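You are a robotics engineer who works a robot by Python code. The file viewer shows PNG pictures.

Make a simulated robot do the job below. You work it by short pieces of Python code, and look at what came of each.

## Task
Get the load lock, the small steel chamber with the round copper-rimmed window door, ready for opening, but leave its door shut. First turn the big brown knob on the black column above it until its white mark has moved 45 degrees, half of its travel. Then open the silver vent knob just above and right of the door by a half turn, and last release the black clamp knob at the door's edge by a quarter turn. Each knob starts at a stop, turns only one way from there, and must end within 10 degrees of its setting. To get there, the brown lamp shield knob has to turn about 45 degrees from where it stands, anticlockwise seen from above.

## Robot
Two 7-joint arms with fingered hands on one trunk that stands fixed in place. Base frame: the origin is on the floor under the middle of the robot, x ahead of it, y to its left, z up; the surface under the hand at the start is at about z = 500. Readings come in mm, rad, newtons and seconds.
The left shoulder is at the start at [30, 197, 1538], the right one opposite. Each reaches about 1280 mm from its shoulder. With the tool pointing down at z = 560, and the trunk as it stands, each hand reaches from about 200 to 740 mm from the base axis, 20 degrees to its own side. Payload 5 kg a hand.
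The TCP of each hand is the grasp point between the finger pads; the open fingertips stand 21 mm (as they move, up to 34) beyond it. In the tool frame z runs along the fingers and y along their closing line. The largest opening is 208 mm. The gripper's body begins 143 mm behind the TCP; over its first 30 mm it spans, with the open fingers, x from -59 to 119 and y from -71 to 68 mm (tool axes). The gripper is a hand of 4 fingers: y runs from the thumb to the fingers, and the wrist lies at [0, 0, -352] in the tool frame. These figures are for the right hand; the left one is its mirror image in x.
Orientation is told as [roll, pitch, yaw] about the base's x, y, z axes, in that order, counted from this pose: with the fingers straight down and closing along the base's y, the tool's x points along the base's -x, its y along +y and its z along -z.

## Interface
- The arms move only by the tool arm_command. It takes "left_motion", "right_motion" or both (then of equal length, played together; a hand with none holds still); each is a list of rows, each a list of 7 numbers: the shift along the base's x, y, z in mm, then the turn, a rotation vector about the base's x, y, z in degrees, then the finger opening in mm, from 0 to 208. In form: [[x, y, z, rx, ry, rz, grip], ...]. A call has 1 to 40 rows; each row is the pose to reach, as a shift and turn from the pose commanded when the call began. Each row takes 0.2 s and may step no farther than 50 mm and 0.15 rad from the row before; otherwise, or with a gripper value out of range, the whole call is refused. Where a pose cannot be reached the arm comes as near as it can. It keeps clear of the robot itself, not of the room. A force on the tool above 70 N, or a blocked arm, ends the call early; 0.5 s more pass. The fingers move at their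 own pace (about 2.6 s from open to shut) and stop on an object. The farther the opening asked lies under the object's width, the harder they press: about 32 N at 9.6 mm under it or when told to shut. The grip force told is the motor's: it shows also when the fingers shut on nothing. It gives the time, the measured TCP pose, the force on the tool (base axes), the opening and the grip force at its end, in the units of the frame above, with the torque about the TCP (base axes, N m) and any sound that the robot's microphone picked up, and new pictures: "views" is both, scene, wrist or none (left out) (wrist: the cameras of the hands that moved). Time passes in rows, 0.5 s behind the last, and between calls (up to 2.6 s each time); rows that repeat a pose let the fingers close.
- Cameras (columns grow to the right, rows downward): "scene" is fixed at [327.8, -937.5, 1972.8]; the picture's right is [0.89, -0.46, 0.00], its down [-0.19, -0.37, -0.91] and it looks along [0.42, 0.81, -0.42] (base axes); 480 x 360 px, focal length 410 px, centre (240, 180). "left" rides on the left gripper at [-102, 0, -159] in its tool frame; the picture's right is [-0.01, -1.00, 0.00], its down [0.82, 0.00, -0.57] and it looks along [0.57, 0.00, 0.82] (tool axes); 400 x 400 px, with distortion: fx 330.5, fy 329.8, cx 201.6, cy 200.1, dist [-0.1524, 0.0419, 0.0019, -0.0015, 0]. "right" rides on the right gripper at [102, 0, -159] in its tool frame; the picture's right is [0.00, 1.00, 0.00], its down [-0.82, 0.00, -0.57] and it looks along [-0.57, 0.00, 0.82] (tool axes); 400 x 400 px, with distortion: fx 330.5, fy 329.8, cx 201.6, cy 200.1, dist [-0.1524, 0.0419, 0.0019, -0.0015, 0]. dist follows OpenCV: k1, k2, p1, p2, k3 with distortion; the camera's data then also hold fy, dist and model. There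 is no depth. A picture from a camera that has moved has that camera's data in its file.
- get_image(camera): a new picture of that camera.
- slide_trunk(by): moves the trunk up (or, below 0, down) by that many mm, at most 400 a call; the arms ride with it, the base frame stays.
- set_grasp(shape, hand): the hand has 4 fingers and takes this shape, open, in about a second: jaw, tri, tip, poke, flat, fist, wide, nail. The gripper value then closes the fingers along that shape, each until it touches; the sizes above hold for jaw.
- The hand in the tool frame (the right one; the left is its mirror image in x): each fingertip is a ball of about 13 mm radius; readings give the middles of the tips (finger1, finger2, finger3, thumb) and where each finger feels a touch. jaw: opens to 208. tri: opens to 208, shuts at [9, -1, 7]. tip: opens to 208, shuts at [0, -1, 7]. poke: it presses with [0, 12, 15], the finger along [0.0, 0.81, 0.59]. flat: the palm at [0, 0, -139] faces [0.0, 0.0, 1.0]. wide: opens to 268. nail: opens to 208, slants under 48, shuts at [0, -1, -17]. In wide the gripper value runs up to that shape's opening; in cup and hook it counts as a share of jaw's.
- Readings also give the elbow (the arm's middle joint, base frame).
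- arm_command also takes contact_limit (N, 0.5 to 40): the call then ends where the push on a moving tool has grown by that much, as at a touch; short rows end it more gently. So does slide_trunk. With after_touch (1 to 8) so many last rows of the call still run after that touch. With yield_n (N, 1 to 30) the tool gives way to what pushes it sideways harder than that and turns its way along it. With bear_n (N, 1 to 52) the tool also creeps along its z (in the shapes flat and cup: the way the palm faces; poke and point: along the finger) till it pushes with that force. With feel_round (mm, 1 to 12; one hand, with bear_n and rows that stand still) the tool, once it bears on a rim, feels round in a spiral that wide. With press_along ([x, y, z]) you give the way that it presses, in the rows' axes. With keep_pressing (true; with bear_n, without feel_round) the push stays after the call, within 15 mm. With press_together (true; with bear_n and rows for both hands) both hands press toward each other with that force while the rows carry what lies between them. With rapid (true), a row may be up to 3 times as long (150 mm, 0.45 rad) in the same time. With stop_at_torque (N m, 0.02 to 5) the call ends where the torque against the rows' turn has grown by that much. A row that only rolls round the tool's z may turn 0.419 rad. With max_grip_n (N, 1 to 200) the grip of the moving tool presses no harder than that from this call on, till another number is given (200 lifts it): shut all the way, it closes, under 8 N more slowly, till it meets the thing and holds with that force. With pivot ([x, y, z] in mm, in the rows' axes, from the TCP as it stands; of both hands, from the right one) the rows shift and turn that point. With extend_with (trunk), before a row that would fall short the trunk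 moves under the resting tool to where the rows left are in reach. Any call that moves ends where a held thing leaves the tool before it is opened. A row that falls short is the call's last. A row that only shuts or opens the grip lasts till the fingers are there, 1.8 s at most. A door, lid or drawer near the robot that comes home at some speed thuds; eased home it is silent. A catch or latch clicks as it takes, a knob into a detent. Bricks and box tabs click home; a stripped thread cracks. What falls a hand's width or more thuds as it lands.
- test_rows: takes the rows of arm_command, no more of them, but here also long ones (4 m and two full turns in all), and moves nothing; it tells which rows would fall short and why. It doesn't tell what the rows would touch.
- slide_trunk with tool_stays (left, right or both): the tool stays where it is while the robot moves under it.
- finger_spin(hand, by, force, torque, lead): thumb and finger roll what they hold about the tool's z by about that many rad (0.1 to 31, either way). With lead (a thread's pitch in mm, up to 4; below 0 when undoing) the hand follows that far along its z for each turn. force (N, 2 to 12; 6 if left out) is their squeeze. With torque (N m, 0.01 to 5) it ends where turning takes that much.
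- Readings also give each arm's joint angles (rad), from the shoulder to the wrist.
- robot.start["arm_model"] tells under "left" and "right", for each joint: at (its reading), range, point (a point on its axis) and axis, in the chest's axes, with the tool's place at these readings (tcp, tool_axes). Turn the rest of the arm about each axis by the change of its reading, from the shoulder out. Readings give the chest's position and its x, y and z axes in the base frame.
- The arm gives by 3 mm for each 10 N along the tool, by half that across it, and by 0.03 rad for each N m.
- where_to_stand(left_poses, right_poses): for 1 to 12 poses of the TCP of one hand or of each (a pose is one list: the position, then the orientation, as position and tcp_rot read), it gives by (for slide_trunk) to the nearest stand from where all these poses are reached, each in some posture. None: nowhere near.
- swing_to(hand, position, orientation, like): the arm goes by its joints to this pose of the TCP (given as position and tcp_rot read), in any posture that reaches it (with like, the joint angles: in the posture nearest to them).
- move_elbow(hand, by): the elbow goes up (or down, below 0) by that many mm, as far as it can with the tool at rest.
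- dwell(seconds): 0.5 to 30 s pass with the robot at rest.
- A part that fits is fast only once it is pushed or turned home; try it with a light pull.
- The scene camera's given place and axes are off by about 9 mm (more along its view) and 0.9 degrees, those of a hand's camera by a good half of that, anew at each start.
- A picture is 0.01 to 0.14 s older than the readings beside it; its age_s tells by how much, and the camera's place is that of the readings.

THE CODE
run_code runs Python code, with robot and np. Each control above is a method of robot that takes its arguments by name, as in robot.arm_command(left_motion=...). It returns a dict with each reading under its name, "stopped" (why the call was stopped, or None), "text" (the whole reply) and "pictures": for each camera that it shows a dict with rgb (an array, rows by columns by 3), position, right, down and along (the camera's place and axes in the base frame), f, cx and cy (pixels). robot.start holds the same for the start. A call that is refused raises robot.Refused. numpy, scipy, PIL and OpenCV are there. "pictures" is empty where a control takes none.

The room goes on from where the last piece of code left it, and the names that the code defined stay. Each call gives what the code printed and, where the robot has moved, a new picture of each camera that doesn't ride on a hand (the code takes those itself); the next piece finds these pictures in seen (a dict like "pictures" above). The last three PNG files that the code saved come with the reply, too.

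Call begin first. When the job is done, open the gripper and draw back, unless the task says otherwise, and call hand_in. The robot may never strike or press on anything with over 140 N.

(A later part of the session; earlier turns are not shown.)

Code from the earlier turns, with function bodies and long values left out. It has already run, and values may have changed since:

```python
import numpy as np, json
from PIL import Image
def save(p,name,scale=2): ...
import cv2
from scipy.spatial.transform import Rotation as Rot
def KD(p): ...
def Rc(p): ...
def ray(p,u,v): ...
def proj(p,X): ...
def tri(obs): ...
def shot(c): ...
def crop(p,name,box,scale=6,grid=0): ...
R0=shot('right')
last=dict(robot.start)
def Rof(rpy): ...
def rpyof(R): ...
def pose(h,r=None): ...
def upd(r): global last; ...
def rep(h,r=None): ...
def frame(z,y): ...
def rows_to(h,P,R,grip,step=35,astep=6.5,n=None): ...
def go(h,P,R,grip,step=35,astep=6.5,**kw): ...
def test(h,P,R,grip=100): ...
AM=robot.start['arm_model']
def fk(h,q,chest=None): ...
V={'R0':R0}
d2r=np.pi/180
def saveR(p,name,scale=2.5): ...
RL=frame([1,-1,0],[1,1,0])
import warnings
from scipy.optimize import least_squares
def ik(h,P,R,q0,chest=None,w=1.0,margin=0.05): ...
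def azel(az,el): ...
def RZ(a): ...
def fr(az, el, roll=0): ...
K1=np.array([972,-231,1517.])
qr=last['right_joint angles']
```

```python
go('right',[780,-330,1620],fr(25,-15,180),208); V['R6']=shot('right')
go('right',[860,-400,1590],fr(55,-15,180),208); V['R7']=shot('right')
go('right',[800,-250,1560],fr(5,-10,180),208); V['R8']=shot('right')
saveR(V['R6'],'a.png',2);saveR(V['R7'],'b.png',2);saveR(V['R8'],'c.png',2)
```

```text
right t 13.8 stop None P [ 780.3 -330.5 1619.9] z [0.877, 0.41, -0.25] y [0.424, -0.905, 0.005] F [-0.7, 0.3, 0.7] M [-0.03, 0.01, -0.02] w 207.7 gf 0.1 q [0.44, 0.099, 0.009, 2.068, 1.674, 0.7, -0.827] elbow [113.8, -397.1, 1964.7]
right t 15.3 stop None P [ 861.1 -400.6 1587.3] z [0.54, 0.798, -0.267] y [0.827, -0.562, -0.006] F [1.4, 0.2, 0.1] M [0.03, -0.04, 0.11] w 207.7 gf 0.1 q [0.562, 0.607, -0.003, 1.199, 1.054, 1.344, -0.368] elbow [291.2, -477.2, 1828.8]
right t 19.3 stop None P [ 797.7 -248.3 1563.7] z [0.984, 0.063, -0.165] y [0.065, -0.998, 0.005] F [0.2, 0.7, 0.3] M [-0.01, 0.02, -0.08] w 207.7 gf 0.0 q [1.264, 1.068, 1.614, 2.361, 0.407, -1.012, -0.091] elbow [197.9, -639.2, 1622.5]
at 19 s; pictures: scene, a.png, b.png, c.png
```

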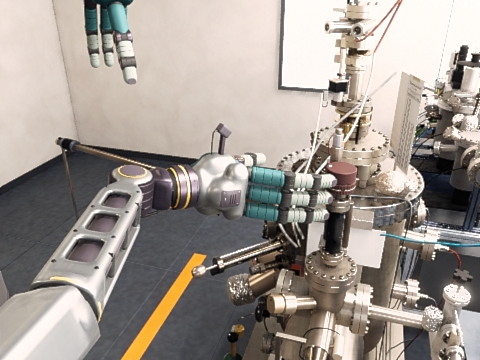

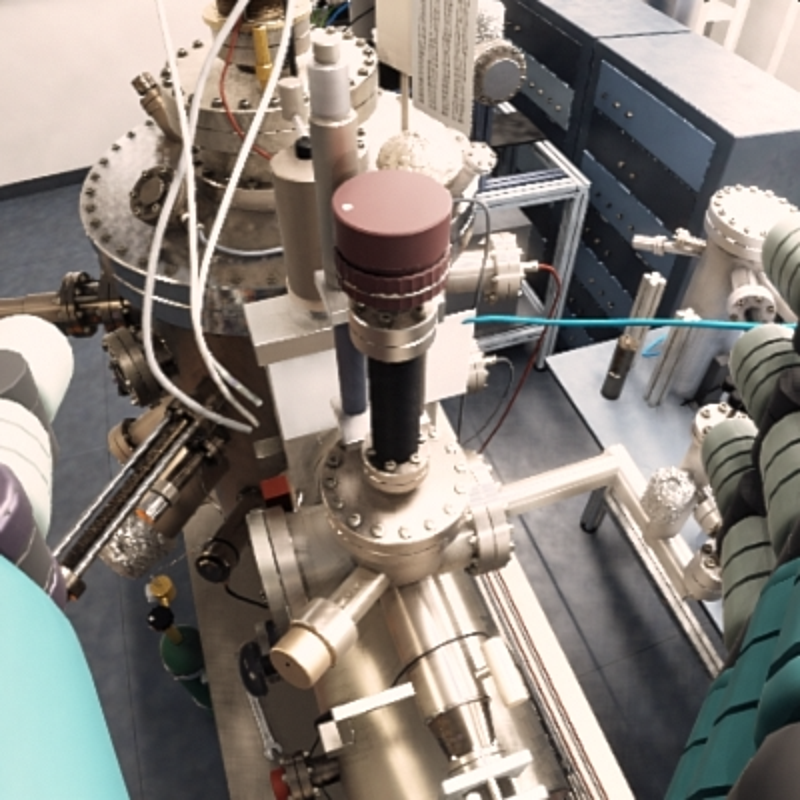

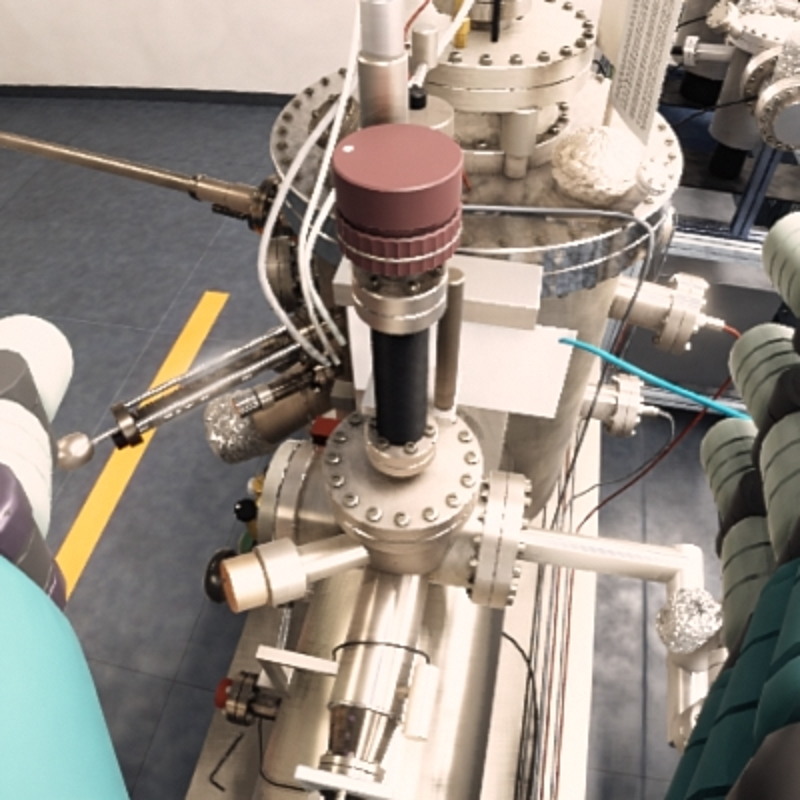

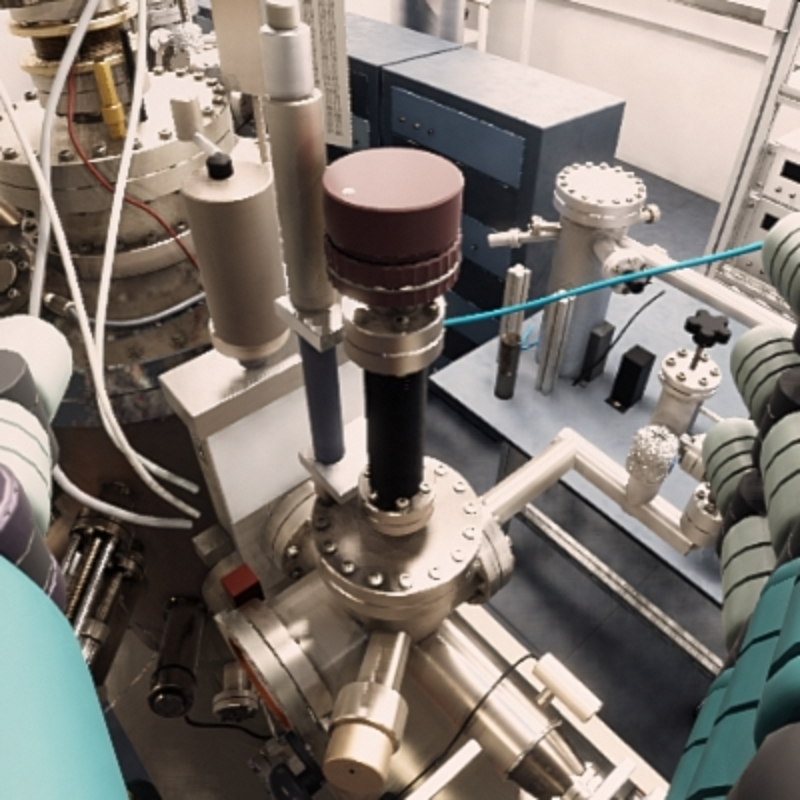

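```python
def feats(p):
    g=cv2.cvtColor(np.asarray(p['rgb']).astype('uint8'),cv2.COLOR_RGB2GRAY)
    g=cv2.resize(g,None,fx=2,fy=2,interpolation=cv2.INTER_CUBIC)
    m=np.full(g.shape,255,np.uint8); m[310:,:100]=0; m[560:,:140]=0; m[200:,690:]=0; m[600:,650:]=0
    k,d=cv2.SIFT_create(contrastThreshold=0.02,enable_precise_upscale=True).detectAndCompute(g,m)
    return np.array([x.pt for x in k])/2-0.25,d
def matches(keys,thr=5):
    F={k:feats(V[k]) for k in keys}; out=[]
    for i,a in enumerate(keys):
        for b in keys[i+1:]:
            ms=cv2.BFMatcher().knnMatch(F[a][1],F[b][1],k=2); n=0
            for m,m2 in ms:
                if m.distance<0.72*m2.distance:
                    ua,ub=F[a][0][m.queryIdx],F[b][0][m.trainIdx]
                    X,_=tri([(V[a],*ua),(V[b],*ub)])
                    if (X-V[a]['position'])@V[a]['along']<100 or np.linalg.norm(X)>6000: continue
                    e=np.linalg.norm(proj(V[a],X)[0]-ua)+np.linalg.norm(proj(V[b],X)[0]-ub)
                    if e<2*thr: out.append((a,b,ua,ub,e)); n+=1
            if n>8: print(a,b,n,end='; ')
    return out
keys=['R%d'%i for i in range(9)]
M=matches(keys); print(len(M))
def corr(p,x,dv=None):
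    R=Rc(p); q=dict(p)
    pos=np.array(p['position'])+R.T@x[:3]; R2=Rot.from_rotvec(x[3:6]*1e-3).as_matrix()@R
    if dv is not None: pos=pos+dv[:3]; R2=Rot.from_rotvec(dv[3:]*1e-3).as_matrix()@R2
    q['position']=pos; q['right'],q['down'],q['along']=R2; return q
def und(p,u):
    K,D=KD(p); x=cv2.undistortPointsIter(np.array([[u]],float),K,D,None,None,(3,50,1e-9))[0,0]; return np.array([x[0],x[1],1])
def BA(keys,M,sp=1.0,sr=2.0):
    ia=np.array([keys.index(m[0]) for m in M]); ib=np.array([keys.index(m[1]) for m in M])
    xa=np.array([und(V[m[0]],m[2]) for m in M]); xb=np.array([und(V[m[1]],m[3]) for m in M])
    def f(x,raw=False):
        C=[corr(V[k],x[:6],x[6+6*i:12+6*i]) for i,k in enumerate(keys)]
        Rs=np.array([Rc(c) for c in C]); Ps=np.array([c['position'] for c in C])
        da=np.einsum('nij,ni->nj',Rs[ia],xa); db=np.einsum('nij,ni->nj',Rs[ib],xb); t=Ps[ib]-Ps[ia]
        e=np.einsum('ni,ni->n',np.cross(da,db),t)
        ga=np.einsum('nij,nj->ni',Rs[ia],np.cross(db,t))[:,:2]; gb=np.einsum('nij,nj->ni',Rs[ib],np.cross(t,da))[:,:2]
        e=330*e/np.sqrt((ga**2).sum(1)+(gb**2).sum(1))
        if raw: return e
        e=e/0.3; e=np.sign(e)*np.sqrt(2*np.log1p(e*e/2))
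        pv=x[6:].reshape(-1,6)/np.array([sp]*3+[sr]*3)
        return np.r_[e,x[:3]/4,x[3:6]/7,pv.ravel()]
    s=least_squares(f,np.zeros(6+6*len(keys)))
    cov=np.linalg.inv(s.jac.T@s.jac)
    print('mount',s.x[:6],'sd',np.sqrt(np.diag(cov))[:6],'med err',np.median(abs(f(s.x,True))),'before',np.median(abs(f(s.x*0,True))))
    print(s.x[6:].reshape(-1,6))
    return s.x
xR=BA(keys,M)
```

```text
R0 R1 184; R0 R2 57; R0 R3 29; R0 R4 43; R0 R5 101; R0 R6 57; R0 R8 65; R1 R2 59; R1 R3 34; R1 R4 38; R1 R5 123; R1 R6 65; R1 R7 11; R1 R8 115; R2 R3 115; R2 R4 40; R2 R5 32; R2 R6 291; R2 R7 27; R2 R8 50; R3 R4 81; R3 R5 44; R3 R6 107; R3 R8 42; R4 R5 129; R4 R6 42; R4 R7 9; R4 R8 167; R5 R6 52; R5 R8 151; R6 R7 27; R6 R8 67; R7 R8 17; 2485
mount [ 1.2 -0.1 -0.4  2.9  3.8 11.2] sd [0.4 0.4 1.3 0.7 0.8 1.7] med err 0.2928624237028164 before 1.4135892616261974
[[ 0.3 -0.4  0.6 -0.6 -1.   0.9]
 [ 0.6 -0.2  0.8  1.7 -0.2  0.4]
 [-0.9  0.5  0.6  0.4 -0.2  2.8]
 [-0.9 -1.3  0.5 -1.3  0.6  0.7]
 [-0.1  1.  -0.4  0.7  1.2 -3. ]
 [ 0.8  0.6 -0.1 -0.2 -1.1 -1.1]
 [ 1.   0.4  0.  -0.1 -0.7  1.4]
 [-1.   1.  -2.   1.1  1.4 -1.3]
 [ 0.2 -1.5  0.1 -1.4  0.2  0.1]]
at 19 s; pictures: none, as the robot has not moved
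```

```python
C={k:corr(V[k],xR[:6],xR[6+6*i:12+6*i]) for i,k in enumerate(keys)}
def cshot(h='right'): return corr(shot(h),xR[:6] if h=='right' else xL[:6])
def blob(p,u,v,r=4,ch=1,sign=1):
    a=np.asarray(p['rgb']).astype(float)[...,ch]*sign
    for it in range(2):
        x0,y0=int(round(u)),int(round(v)); w=a[y0-r:y0+r+1,x0-r:x0+r+1]
        bg=np.median(w); w=np.clip(w-bg-0.35*(w.max()-bg),0,None)
        yy,xx=np.mgrid[y0-r:y0+r+1,x0-r:x0+r+1]; u,v=(w*xx).sum()/w.sum(),(w*yy).sum()/w.sum()
    return u,v
init={'R0':(231,291),'R1':(231.5,208.7),'R2':(246.3,278.3),'R3':(225,163),'R4':(284,78.5),'R5':(192,12),'R6':(173.5,103),'R7':(174,74),'R8':(174,95)}
obs=[(C[k],*blob(C[k],*uv,r=3)) for k,uv in init.items()]
mark0,e=tri(obs);print(mark0,e)
def circ(c,n,r,N=72):
    n=np.array(n,float);n/=np.linalg.norm(n);a=np.cross(n,[0,0,1.]) if abs(n[2])<.9 else np.array([1.,0,0]);a-=n*(a@n);a/=np.linalg.norm(a);b=np.cross(n,a)
    t=np.linspace(0,2*np.pi,N);return np.array(c)+r*(np.outer(np.cos(t),a)+np.outer(np.sin(t),b))
from PIL import ImageDraw
def panel(p,ctr,half,curves=(),size=400,pts=()):
    u,v=proj(p,ctr)[0]; dist=np.linalg.norm(np.array(ctr)-p['position']); hp=int(half*p['f']/dist)
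    x0,y0=int(u)-hp,int(v)-hp; s=size/(2*hp)
    im=Image.fromarray(np.asarray(p['rgb']).astype('uint8')).crop((x0,y0,x0+2*hp,y0+2*hp)).resize((size,size),Image.BICUBIC)
    d=ImageDraw.Draw(im)
    for cv in curves:
        q=(proj(p,cv)-[x0,y0]+.5)*s
        for a in q: d.ellipse([a[0]-.8,a[1]-.8,a[0]+.8,a[1]+.8],fill=(0,255,0))
    for X in pts:
        a=(proj(p,X)[0]-[x0,y0]+.5)*s; d.line([a[0]-5,a[1],a[0]+5,a[1]],fill=(0,255,255)); d.line([a[0],a[1]-5,a[0],a[1]+5],fill=(0,255,255))
    d.text((2,2),'x0=%d y0=%d s=%.2f'%(x0,y0,s),fill=(255,255,0))
    return im
def sheet(ims,name,cols=3):
    w,h=ims[0].size; rows=(len(ims)+cols-1)//cols; S=Image.new('RGB',(w*cols,h*rows))
    for i,im in enumerate(ims): S.paste(im,((i%cols)*w,(i//cols)*h))
    S.save(name)
from scipy.ndimage import map_coordinates,gaussian_filter
def edgescore(ps,curvefn,x):
    tot=0
    for p in ps:
        if 'G' not in p:
            a=np.asarray(p['rgb']).astype(float)
            p['G']=np.sqrt(sum(gaussian_filter(a[...,c],0.8,order=o)**2 for c in range(3) for o in((0,1),(1,0))))
        q=proj(p,curvefn(x)); tot+=np.sqrt(map_coordinates(p['G'],[q[:,1],q[:,0]],order=1)).mean()
    return -tot
from scipy.optimize import minimize
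obs=[(C['R6'],196,102),(C['R7'],199,78.5),(C['R8'],196,89),(C['R3'],206,164),(C['R1'],218.7,216),(C['R4'],275,96)]
c0,e=tri(obs);print(c0,e)
ps=[C[k] for k in keys]
s=minimize(lambda x:edgescore(ps,lambda x:circ(x[:3],[0,0,1],x[3]),x),np.r_[c0,35],method='Nelder-Mead',options=dict(initial_simplex=np.r_[c0,35]+np.vstack([np.zeros(4),np.eye(4)*1.5])))
kb=s.x; print(kb, 'mark az',np.degrees(np.arctan2(*(mark0-kb[:3])[[1,0]])),np.linalg.norm(mark0-kb[:3]))
sheet([panel(C[k],kb[:3]-[0,0,25],80,[circ(kb[:3],[0,0,1],kb[3]),circ(kb[:3]-[0,0,40],[0,0,1],kb[3],30)],pts=[mark0]) for k in ['R1','R3','R4','R6','R7','R8']],'a.png')
```

```text
[ 949.8 -211.2 1543.4] [1.4, 1.2, 0.5, 0.5, 0.6, 0.1, 0.2, 2.6, 0.4]
[ 968.6 -231.2 1540.7] [1.2, 1.9, 0.7, 0.9, 1.3, 0.8]
[ 971.4 -230.9 1541.5   35.9] mark az 137.73403716196592 29.292456417651763
at 19 s; pictures: a.png
```

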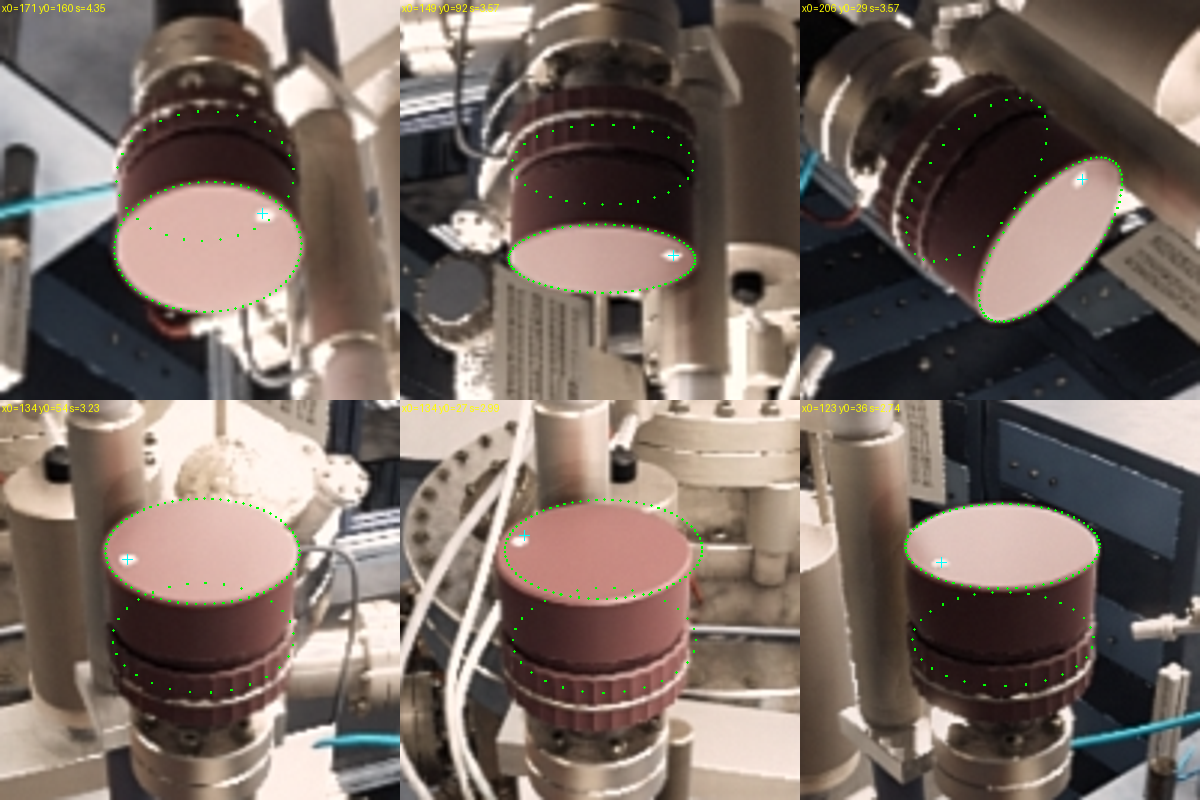

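```python
print('rod',tri([(C['R6'],162.5,22),(C['R8'],140.5,5),(C['R4'],351,107),(C['R3'],231.5,225)]))
Rg=fr(24,-40,180)
G=np.array([kb[0],kb[1],1526.])
go('right',G-170*Rg[:,2],Rg,208)
r=upd(robot.set_grasp(shape='tip',hand='right')); print(r['text'])
for w in (120,100,72,44,110):
    r=upd(robot.arm_command(right_motion=[[0,0,0,0,0,0,w]]*2)); print(w,r['right_gripper_width'],r['right_fingertips'])
p=cshot();saveR(p,'a.png',2)
```

```text
rod (array([ 999.6, -174.1, 1615.6]), [0.5, 1.2, 0.5, 0.9])
right t 21.7 stop None P [ 854.8 -285.8 1633.2] z [0.694, 0.319, -0.645] y [0.415, -0.91, -0.003] F [0.5, 1.5, 0.1] M [0.01, -0.03, -0.01] w 207.7 gf 0.0 q [1.124, 0.798, 1.672, 1.649, 1.941, -0.908, -1.428] elbow [214.6, -584.0, 1755.1]
t: 22.6
left_position: [536.1, 133.7, 1765.3]
left_tcp_rot: [0.001, 0.002, -0.001]
left_contact_force: [0.3, 0.0, 0.8]
left_moment: [-0.02, -0.02, 0.03]
left_gripper_width: 207.8
left_grasp_force: 0.0
left_shape: jaw
left_fingertips: [[-37.2, 117.0, 8.1], [-0.2, 116.9, 8.0], [37.4, 117.5, 7.8], [0.8, -119.4, 6.2]]
left_joint angles: [-0.457, 0.168, 0.021, 1.358, -0.319, 1.772, 2.009]
left_elbow: [139.5, 303.9, 1995.2]
right_position: [852.6, -285.5, 1634.6]
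right_tcp_rot: [-0.005, 0.871, -2.719]
right_contact_force: [0.3, -0.5, 0.2]
right_moment: [-0.03, 0.0, 0.0]
right_gripper_width: 207.8
right_grasp_force: 0.0
right_shape: tip
right_fingertips: [[37.6, 161.7, -17.2], [0.9, 116.7, 8.0], [-38.0, 160.2, -16.2], [0.7, -120.0, 5.9]]
right_joint angles: [1.124, 0.796, 1.672, 1.651, 1.939, -0.908, -1.426]
right_elbow: [214.6, -584.0, 1755.1]
trunk travel left (down, up): [-390.0, 100.0]
chest position: [4.8, -2.2, 1535.4]
chest axes: [[1.0, 0.0, -0.0033], [0.0, 1.0, 0.0011], [0.0033, -0.0011, 1.0]]
120 120.0 [[37.0, 158.5, -14.4], [0.2, 72.0, 8.2], [-37.6, 164.0, -19.8], [0.0, -75.8, 5.3]]
100 99.4 [[36.7, 155.7, -12.6], [-0.1, 61.7, 9.5], [-37.6, 164.0, -19.8], [0.7, -65.0, 5.7]]
72 71.8 [[37.1, 163.7, -19.8], [0.5, 47.5, 8.8], [-37.6, 164.0, -19.8], [0.7, -52.4, 4.5]]
44 43.0 [[37.1, 163.8, -19.8], [0.1, 34.9, 8.3], [-37.4, 159.8, -16.9], [-0.2, -38.8, 5.7]]
110 109.6 [[37.1, 163.8, -19.8], [-0.1, 66.7, 9.1], [-36.8, 160.7, -16.4], [0.4, -69.9, 6.7]]
at 32 s; pictures: scene, a.png
```

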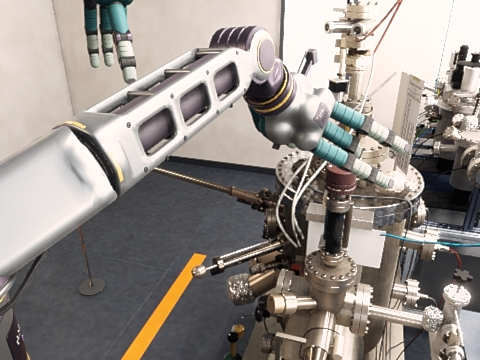

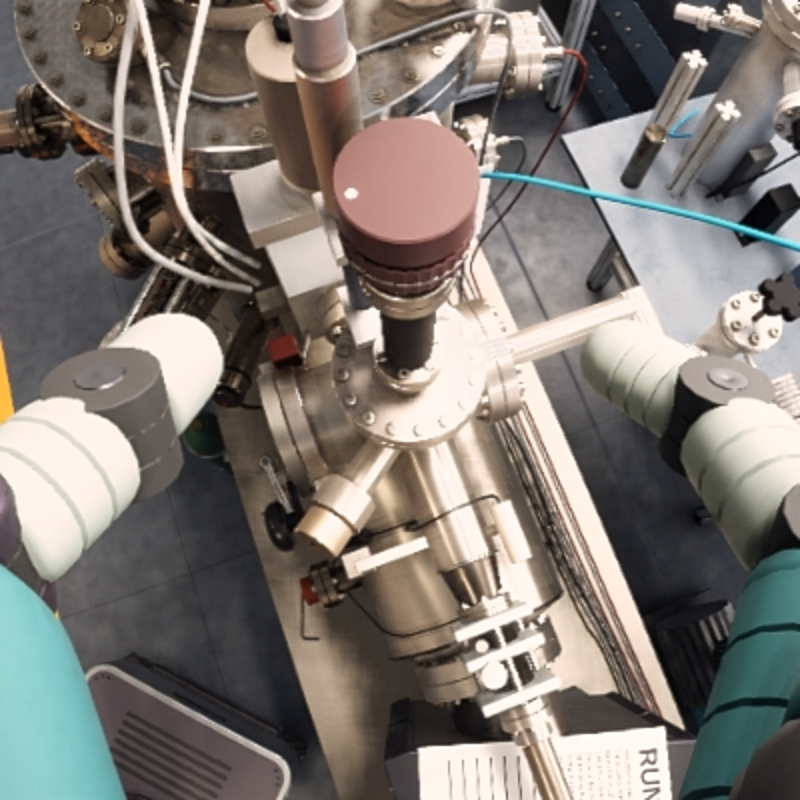

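```python
print('cyan start',tri([(C['R6'],232,160),(C['R7'],280,170),(C['R3'],174,81.5)]))
TIP=np.array([0,-2,7.])
Rg=fr(28,-40,180); Pg=G-Rg@TIP
P0,Rn=pose('right')
rows=rows_to('right',Pg,Rg,110)
for a in range(5,51,5):
    R=RZ(a)@Rg; rows.append([*(G-R@TIP-P0),*Rot.from_matrix(R@Rn.T).as_rotvec(degrees=True),110])
print(robot.test_rows(right_motion=np.array(rows).tolist())['text'])
go('right',Pg-55*Rg[:,2],Rg,110,step=20,contact_limit=8)
p=cshot(); 
sheet([panel(p,kb[:3],130,[circ(kb[:3],[0,0,1],kb[3])],size=800,pts=[mark0])],'a.png',1)
```

```text
cyan start (array([1153.2, -221.4, 1285.9]), [2.2, 1.7, 0.9])
right hand would fall short: row 15 (row 15: the arm is stretched; short by 1.0 mm and 0.14 rad; no clear posture reaches the last pose from here; it does with the tool turned by [0.314, -0.314, -0.279] rad about the base axes; with extend_with the robot looks for a place from which the rows are in reach)
right fingertips at the last pose, as now bent (base frame): [[1133.0, -263.0, 1571.0], [1038.0, -244.0, 1524.0], [1121.0, -306.0, 1512.0], [904.0, -218.0, 1526.0]]
right t 36.6 stop None P [ 930.  -255.  1564.5] z [0.674, 0.358, -0.646] y [0.47, -0.883, 0.002] F [-0.4, -0.2, -0.1] M [-0.04, 0.03, -0.04] w 109.7 gf 0.0 q [0.941, 0.93, 1.518, 1.513, 1.871, -0.874, -1.524] elbow [291.9, -561.4, 1708.4]
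at 37 s; pictures: scene, a.png
```

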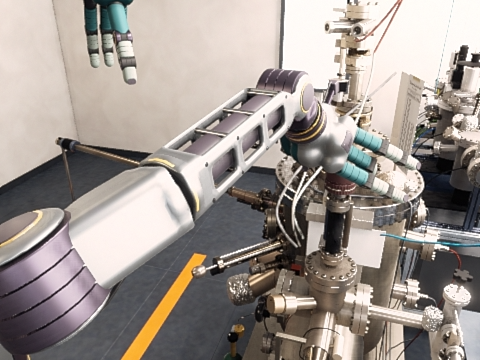

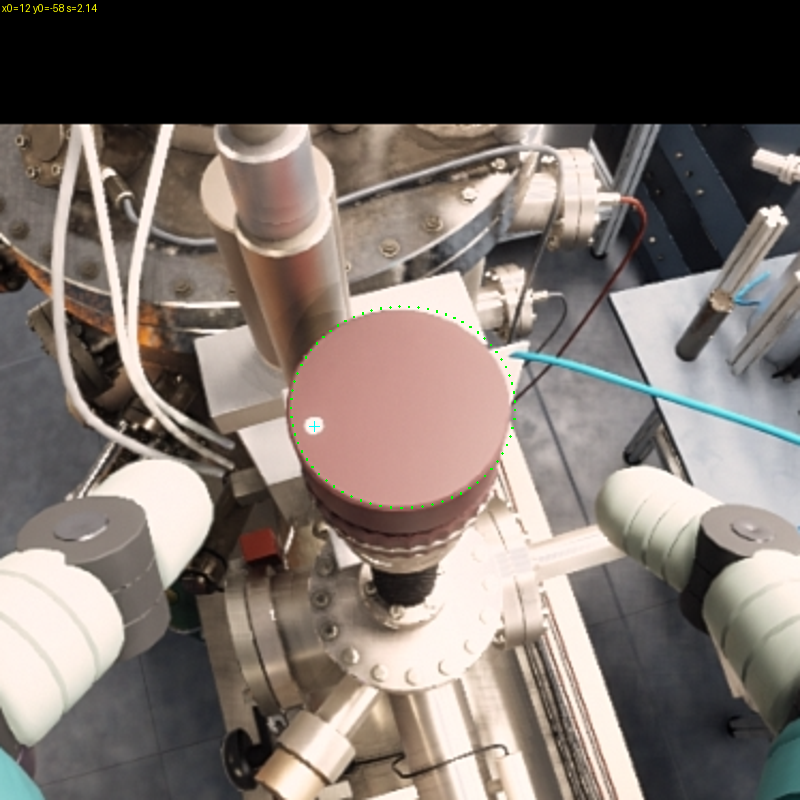

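```python
s=minimize(lambda x:edgescore([p],lambda x:circ([x[0],x[1],kb[2]],[0,0,1],x[2]),x),kb[[0,1,3]],method='Nelder-Mead',options=dict(initial_simplex=kb[[0,1,3]]+np.vstack([np.zeros(3),np.eye(3)*1.0])))
print(s.x)
def onplane(p,u,v,c,n):
    o,d=ray(p,u,v); return o+d*((np.array(c)-o)@n)/(d@n)
def markaz(p,guess):
    s=minimize(lambda x:edgescore([p],lambda x:circ([x[0],x[1],kb[2]],[0,0,1],x[2]),x),kb[[0,1,3]],method='Nelder-Mead',options=dict(initial_simplex=kb[[0,1,3]]+np.vstack([np.zeros(3),np.eye(3)*1.0])))
    g=kb[:3]+29*azel(guess,0)+[0,0,1]
    u,v=blob(p,*proj(p,g)[0],r=8); m=onplane(p,u,v,kb[:3]+[0,0,1],np.array([0,0,1.]))
    return np.degrees(np.arctan2(m[1]-s.x[1],m[0]-s.x[0]))%360,np.hypot(m[1]-s.x[1],m[0]-s.x[0]),s.x
print(markaz(p,138))
G=np.array([970.8,-230.9,1526.])
Rg=fr(22,-32,180); Pg=G-Rg@TIP
P0,Rn=pose('right')
rows=rows_to('right',Pg,Rg,110)
for a in range(5,51,5):
    R=RZ(a)@Rg; rows.append([*(G-R@TIP-P0),*Rot.from_matrix(R@Rn.T).as_rotvec(degrees=True),110])
t=robot.test_rows(right_motion=np.array(rows).tolist())['text'];print(t)
if 'every row' in t:
    go('right',Pg-50*Rg[:,2],Rg,104,step=20,contact_limit=8)
    go('right',Pg,Rg,104,step=10,contact_limit=6)
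    p=cshot(); print(markaz(p,138))
    sheet([panel(p,kb[:3],110,[circ(kb[:3],[0,0,1],kb[3])],size=800,pts=[mark0,G])],'a.png',1)
```

```text
[ 969.8 -230.    35.9]
(np.float64(134.74203528837685), np.float64(27.561954382233026), array([ 969.8, -230. ,   35.9]))
every row is in reach
right fingertips at the last pose, as now bent (base frame): [[1127.0, -286.0, 1572.0], [1037.0, -251.0, 1526.0], [1113.0, -319.0, 1507.0], [905.0, -211.0, 1527.0]]
right t 38.3 stop None P [ 924.8 -249.1 1557.2] z [0.786, 0.321, -0.528] y [0.373, -0.928, -0.008] F [0.2, -0.5, -0.5] M [0.04, 0.0, -0.04] w 102.9 gf 0.2 q [1.031, 0.873, 1.461, 1.714, 1.642, -0.609, -1.18] elbow [255.9, -579.4, 1722.8]
right t 41.2 stop None P [ 967.6 -237.2 1530. ] z [0.787, 0.318, -0.529] y [0.376, -0.927, 0.002] F [-0.6, 0.8, -0.3] M [0.03, -0.01, 0.01] w 102.9 gf 0.0 q [0.93, 0.927, 1.379, 1.627, 1.595, -0.6, -1.189] elbow [297.8, -560.2, 1702.8]
(np.float64(136.29712078027532), np.float64(27.94348841346944), array([ 971.2, -230.7,   34.9]))
at 41 s; pictures: scene, a.png
```

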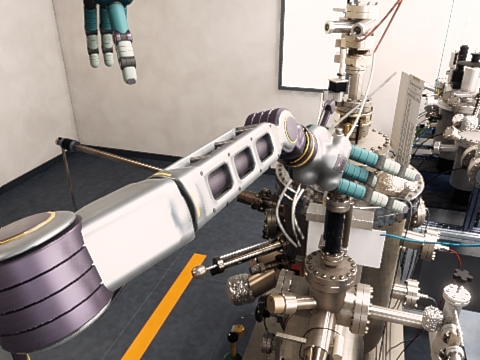

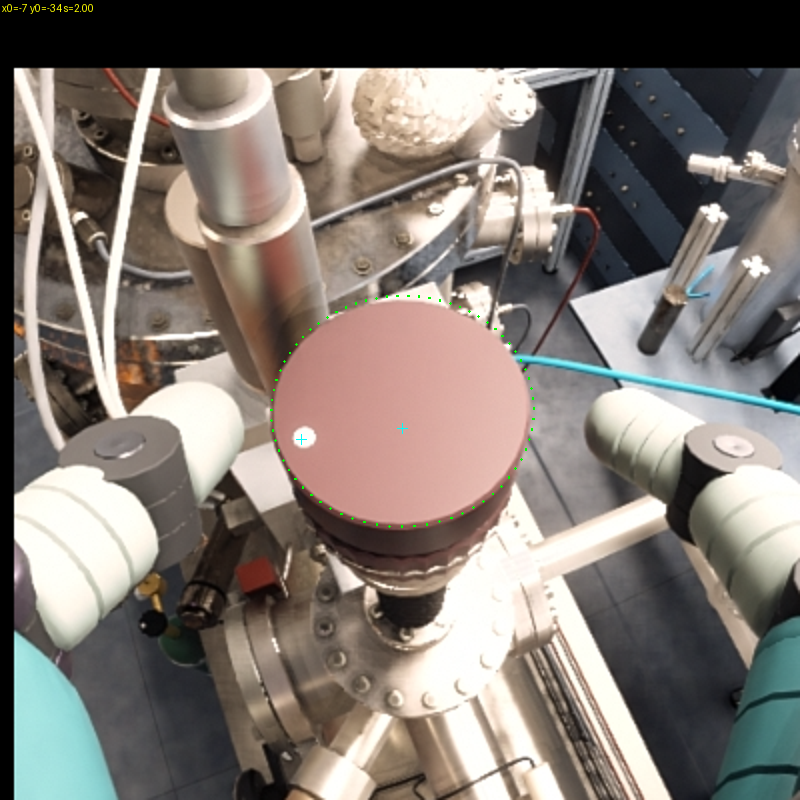

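```python
def mv(h,rows,**kw):
    r=upd(robot.arm_command(**{h+'_motion':np.array(rows,float).tolist()},**kw)); rep(h); return r
d=-3.0*Rg[:,1]
mv('right',[[*d,0,0,0,84]]*3)
p=cshot(); i1=panel(p,kb[:3],110,[circ(kb[:3],[0,0,1],kb[3])],size=600,pts=[G])
r=mv('right',[[0,0,0,0,0,0,50]]*5,max_grip_n=20); print(r['text'])
p=cshot(); print(markaz(p,138)); i2=panel(p,kb[:3],110,[circ(kb[:3],[0,0,1],kb[3])],size=600,pts=[G])
sheet([i1,i2],'a.png',2)
```

```text
right t 42.3 stop None P [ 966.3 -235.2 1529.4] z [0.787, 0.314, -0.531] y [0.372, -0.928, 0.003] F [-0.2, -0.3, 0.0] M [-0.03, 0.01, -0.01] w 82.7 gf 0.1 q [0.929, 0.925, 1.377, 1.63, 1.59, -0.599, -1.18] elbow [292.1, -560.5, 1706.3]
right t 44.4 stop None P [ 966.8 -234.5 1529. ] z [0.785, 0.317, -0.532] y [0.376, -0.927, 0.003] F [0.7, 1.4, 0.3] M [-0.03, -0.04, 0.07] w 65.4 gf 20.7 q [0.927, 0.927, 1.377, 1.628, 1.592, -0.599, -1.183] elbow [292.1, -560.5, 1706.3]
t: 44.4
left_position: [536.5, 133.9, 1765.2]
left_tcp_rot: [0.001, 0.002, -0.001]
left_contact_force: [0.7, -0.3, -0.1]
left_mean force: [-0.07, 0.19, 0.06]
left_moment: [0.01, 0.01, -0.04]
left_gripper_width: 207.8
left_grasp_force: 0.0
left_shape: jaw
left_fingertips: [[-37.2, 117.0, 8.1], [-0.2, 116.9, 8.0], [37.4, 117.5, 7.8], [0.8, -119.4, 6.2]]
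left_joint angles: [-0.459, 0.166, 0.021, 1.36, -0.321, 1.772, 2.011]
left_elbow: [139.5, 303.9, 1995.2]
right_position: [966.8, -234.5, 1529.0]
right_tcp_rot: [0.006, 1.01, -2.751]
right_contact_force: [0.7, 1.4, 0.3]
right_mean force: [0.57, 1.41, 0.07]
right_moment: [-0.03, -0.04, 0.07]
right_gripper_width: 65.4
right_grasp_force: 20.7
right_shape: tip
right_fingertips: [[36.7, 127.6, 4.2], [0.3, 43.4, 8.0], [-36.0, 124.8, 5.7], [-0.1, -49.3, 6.9]]
right_touch: [-, [-0.2, 34.3, 6.7], -, [1.2, -36.8, 7.3]]
right_joint angles: [0.927, 0.927, 1.377, 1.628, 1.592, -0.599, -1.183]
right_elbow: [292.1, -560.5, 1706.3]
right joints allow a turn about the tool's z of: [4.189, -1.745]
trunk travel left (down, up): [-390.0, 100.0]
chest position: [6.0, -1.6, 1536.2]
chest axes: [[1.0, 0.0, -0.0039], [0.0, 1.0, 0.0008], [0.0039, -0.0008, 1.0]]
(np.float64(135.733802371364), np.float64(27.818539963189647), array([ 971.2, -230.3,   34.8]))
at 44 s; pictures: scene, a.png
```

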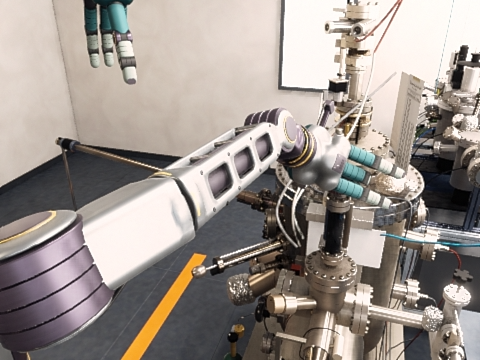

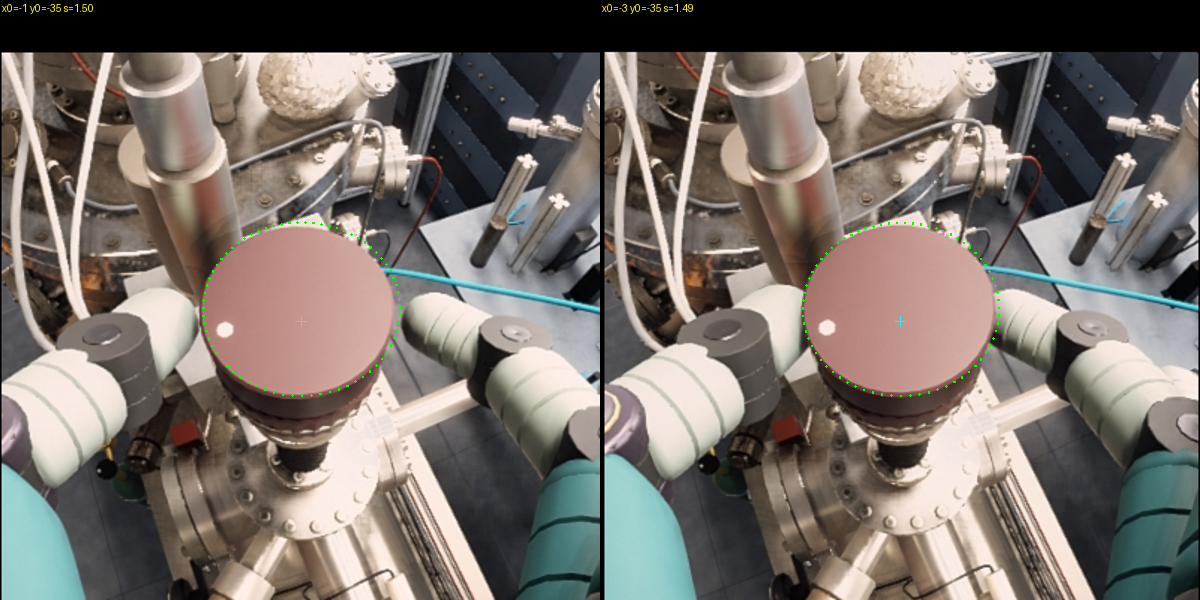

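```python
def turnZ(a,n):
    P,R=pose('right'); piv=R@np.array([0.3,-1.3,7])
    r=mv('right',[[0,0,0,0,0,a*(i+1)/n,50] for i in range(n)],pivot=piv.tolist(),stop_at_torque=0.9)
    print(r.get('right_touch'),[l for l in r['text'].split('\n') if 'sound' in l or 'stop' in l])
    return r
r=turnZ(15,8)
p=cshot(); print(markaz(p,150)); panel(p,kb[:3],110,[circ(kb[:3],[0,0,1],kb[3])],size=600,pts=[G]).save('a.png')
```

```text
right t 46.5 stop None P [ 966.2 -235.8 1528.5] z [0.676, 0.508, -0.534] y [0.602, -0.798, 0.003] F [1.2, 1.1, 1.5] M [0.0, 0.04, 0.04] w 64.6 gf 19.6 q [0.937, 1.117, 1.553, 1.44, 1.922, -0.785, -1.82] elbow [318.0, -570.5, 1620.0]
[None, [-1.3, 33.6, 6.4], None, [0.6, -36.8, 7.5]] []
(np.float64(149.38972092932818), np.float64(27.55136797077465), array([ 971. , -229.1,   35.9]))
at 46 s; pictures: scene, a.png
```

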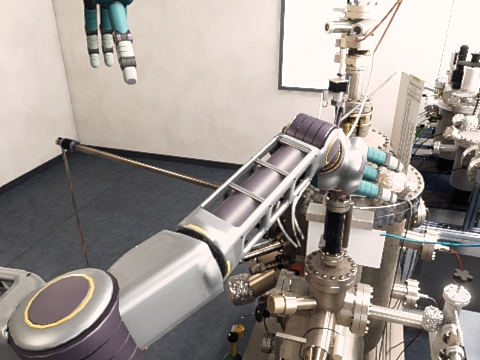

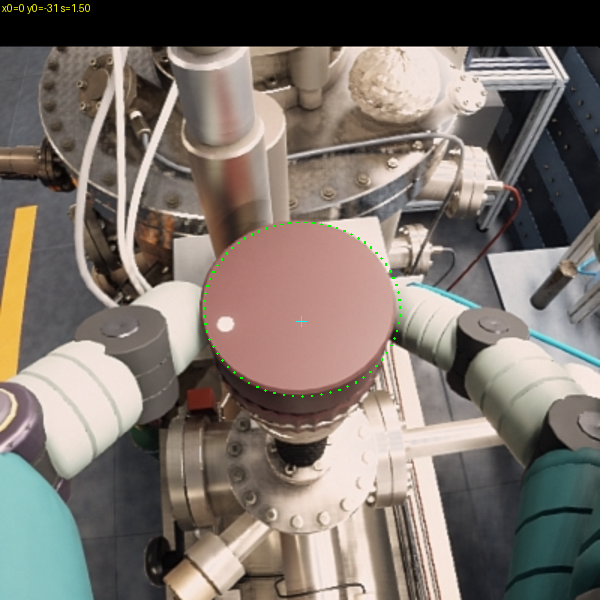

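```python
r=turnZ(16,8); p=cshot(); m=markaz(p,165); print(m)
if r['stopped'] is None and np.linalg.norm(r['right_contact_force'])<12:
    r=turnZ(15.5,8); p=cshot(); print(markaz(p,180))
panel(p,kb[:3],110,[circ(kb[:3],[0,0,1],kb[3])],size=600,pts=[G]).save('a.png')
```

```text
right t 48.4 stop None P [ 969.3 -235.7 1529.2] z [0.506, 0.677, -0.534] y [0.802, -0.598, 0.001] F [-1.4, 1.3, -0.1] M [-0.06, -0.01, -0.02] w 64.6 gf 19.8 q [0.827, 1.244, 1.676, 1.131, 2.115, -1.101, -2.3] elbow [365.8, -538.2, 1578.9]
[None, [-1.1, 34.3, 7.1], None, [0.9, -38.0, 7.2]] []
(np.float64(165.05821409202923), np.float64(27.368802163869503), array([ 970.2, -230.5,   35.8]))
right t 50.3 stop None P [ 969.9 -236.4 1528.6] z [0.31, 0.795, -0.521] y [0.932, -0.363, 0.001] F [-2.0, 1.2, -0.1] M [-0.07, -0.02, 0.0] w 64.2 gf 19.5 q [0.592, 1.285, 1.714, 0.623, 2.21, -1.478, -2.712] elbow [428.9, -450.2, 1595.8]
[None, [-0.8, 34.0, 6.9], None, [1.5, -37.2, 6.9]] []
(np.float64(180.10373509685323), np.float64(27.361832217397552), array([ 969.8, -229.6,   35.8]))
at 50 s; pictures: scene, a.png
```

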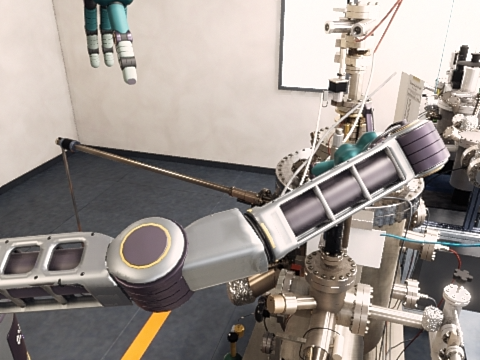

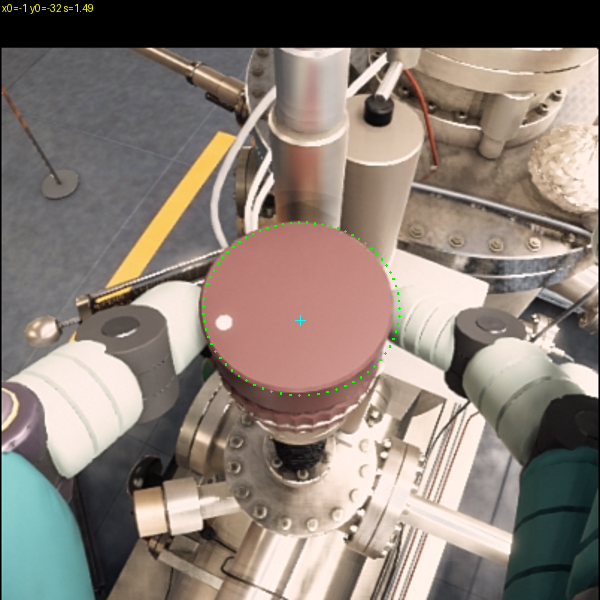

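```python
mv('right',[[0,0,0,0,0,0,110]]*3)
p=cshot(); print(markaz(p,180))
mv('right',[[-2,-4,12,0,0,0,110],[-4,-8,24,0,0,0,110],[-7,-12,36,0,0,0,110],[-12,-16,48,0,0,0,110]],contact_limit=8)
go('right',[850,-300,1620],fr(35,-30,180),110,step=25)
p=cshot(); print(markaz(p,180)); saveR(p,'a.png',2); V['R9']=shot('right')
```

```text
right t 52.9 stop None P [ 970.  -236.6 1528.5] z [0.312, 0.79, -0.528] y [0.93, -0.367, 0.0] F [0.3, -0.7, 1.0] M [-0.04, -0.02, 0.0] w 109.8 gf 0.0 q [0.597, 1.283, 1.71, 0.637, 2.206, -1.47, -2.7] elbow [432.0, -451.1, 1597.7]
(np.float64(180.13320579145324), np.float64(27.525615995887026), array([ 969.9, -229.4,   35.9]))
right t 55.4 stop None P [ 958.  -253.2 1577. ] z [0.313, 0.789, -0.528] y [0.93, -0.368, 0.001] F [-0.3, -0.1, 0.5] M [0.03, -0.02, 0.02] w 109.8 gf 0.2 q [0.572, 1.225, 1.726, 0.576, 2.218, -1.534, -2.691] elbow [429.5, -449.2, 1627.6]
right t 57.3 stop None P [ 851.6 -300.3 1619.3] z [0.71, 0.496, -0.5] y [0.575, -0.818, 0.006] F [0.1, 0.3, 0.3] M [0.03, 0.05, 0.06] w 109.7 gf 0.0 q [1.236, 0.991, 1.77, 1.676, 2.021, -0.806, -1.759] elbow [200.8, -628.0, 1666.3]
(np.float64(180.01441496311864), np.float64(28.08683297736243), array([ 970.2, -229.7,   35.8]))
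at 57 s; pictures: scene, a.png
```

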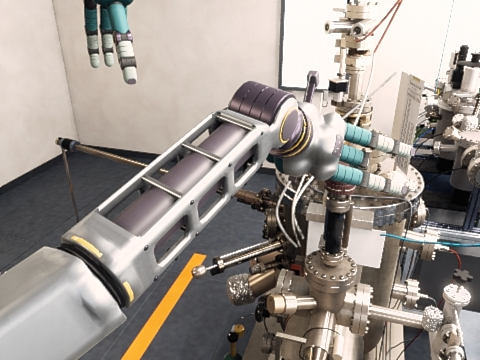

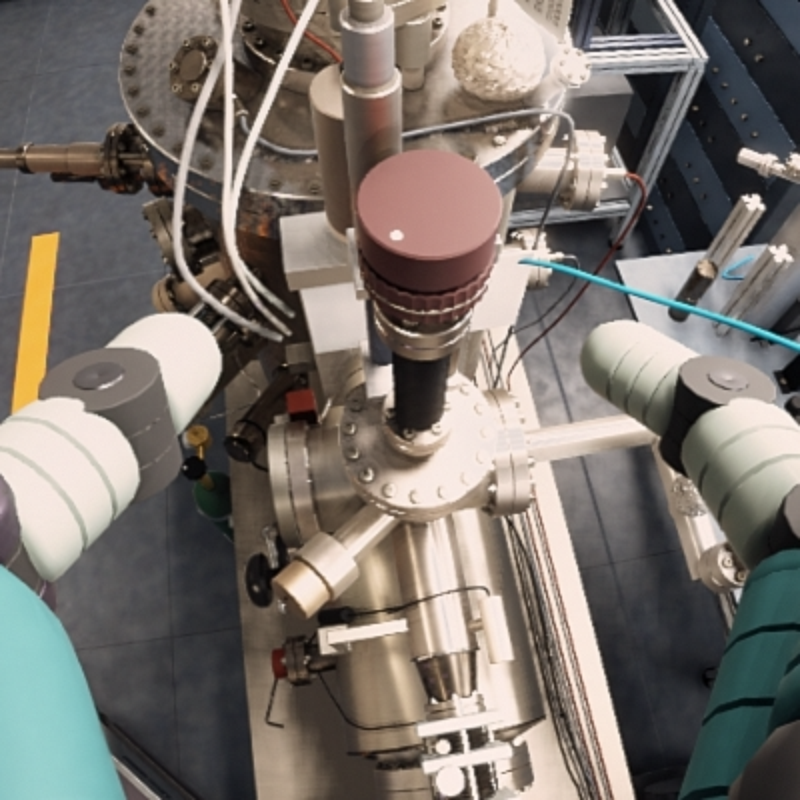

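```python
C['R9']=corr(V['R9'],xR[:6])
vf,e=tri([(C['R0'],224,148),(C['R1'],561/2.5-.5,98/2.5-.5),(C['R2'],665/2.5-.5,236/2.5-.5),(C['R6'],145,333),(C['R8'],176,386),(C['R7'],113.5,293)]);print(vf,e)
ck,e=tri([(C['R0'],240.5,137),(C['R1'],611/2.5-.5,73/2.5-.5),(C['R2'],703/2.5-.5,221/2.5-.5),(C['R6'],126,334),(C['R9'],128.5,290)]);print(ck,e)
sheet([panel(C[k],vf+[20,10,-10],110,size=450,pts=[vf,ck]) for k in ['R0','R1','R2','R6','R7','R8']],'a.png')
```

```text
[ 791.  -214.8 1170.2] [2.3, 1.8, 1.9, 1.9, 2.6, 2.9]
[ 787.9 -161.5 1097.1] [1.6, 1.2, 1.3, 1.8, 2.7]
at 57 s; pictures: a.png
```

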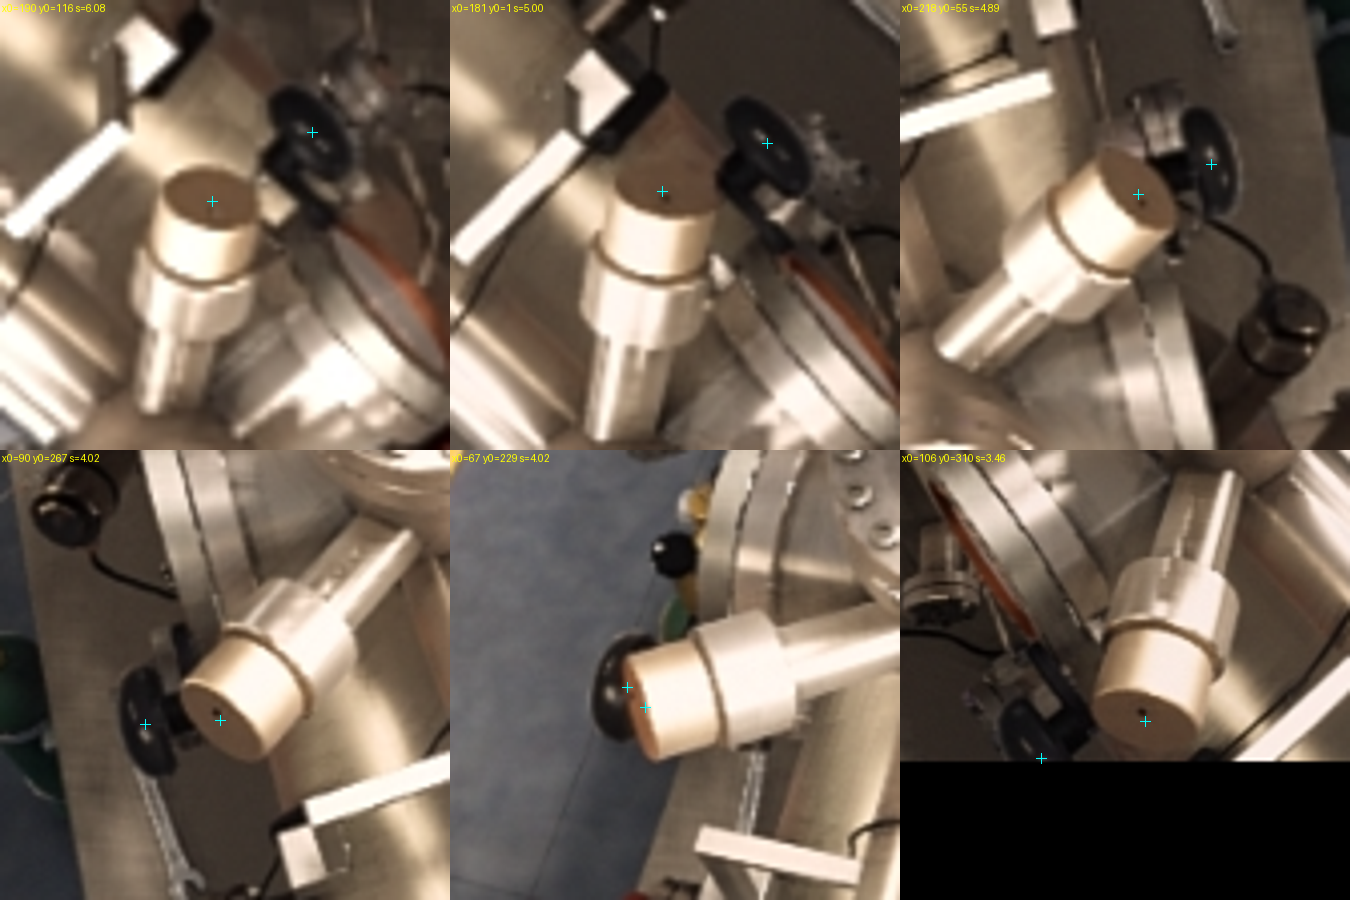

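```python
print('bracket end',tri([(C['R6'],167,356),(C['R1'],516/2.5-.5,74/2.5-.5),(C['R2'],619/2.5-.5,182/2.5-.5),(C['R7'],130,326)]))
print('bracket in',tri([(C['R6'],205,344.5),(C['R1'],458/2.5-.5,127/2.5-.5),(C['R2'],541/2.5-.5,204/2.5-.5)]))
test('right',[700,-240,1350],fr(5,-10,180),208)
go('right',[760,-270,1500],fr(15,-15,180),208,step=30,contact_limit=None) if False else go('right',[760,-270,1500],fr(15,-15,180),208,step=30)
go('right',[720,-240,1330],fr(5,-10,180),208,step=25)
robot.dwell(seconds=0.5); V['R10']=shot('right'); saveR(V['R10'],'a.png',2.5)
```

```text
bracket end (array([ 788.4, -255.1, 1098.2]), [0.8, 2.6, 2.0, 2.8])
bracket in (array([ 843.4, -310.2, 1092.1]), [0.5, 0.8, 1.0])
every row is in reach
right fingertips at the last pose, as now bent (base frame): [[703.0, -402.0, 1391.0], [713.0, -305.0, 1350.0], [690.0, -403.0, 1318.0], [698.0, -169.0, 1350.0]]
right t 59.4 stop None P [ 758.5 -269.5 1502. ] z [0.934, 0.246, -0.258] y [0.255, -0.967, 0.002] F [0.0, -0.5, -0.5] M [-0.01, -0.01, 0.02] w 207.6 gf 0.0 q [1.48, 1.15, 1.655, 2.367, 0.585, -0.684, -0.382] elbow [110.0, -670.1, 1578.4]
right t 61.4 stop None P [ 719.3 -240.  1330.8] z [0.981, 0.09, -0.172] y [0.092, -0.996, 0.001] F [0.3, 0.0, 0.6] M [0.04, 0.08, 0.02] w 207.6 gf 0.0 q [1.497, 1.656, 1.288, 2.498, -0.115, -0.99, -0.365] elbow [109.5, -622.2, 1325.1]
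at 62 s; pictures: scene, a.png
```

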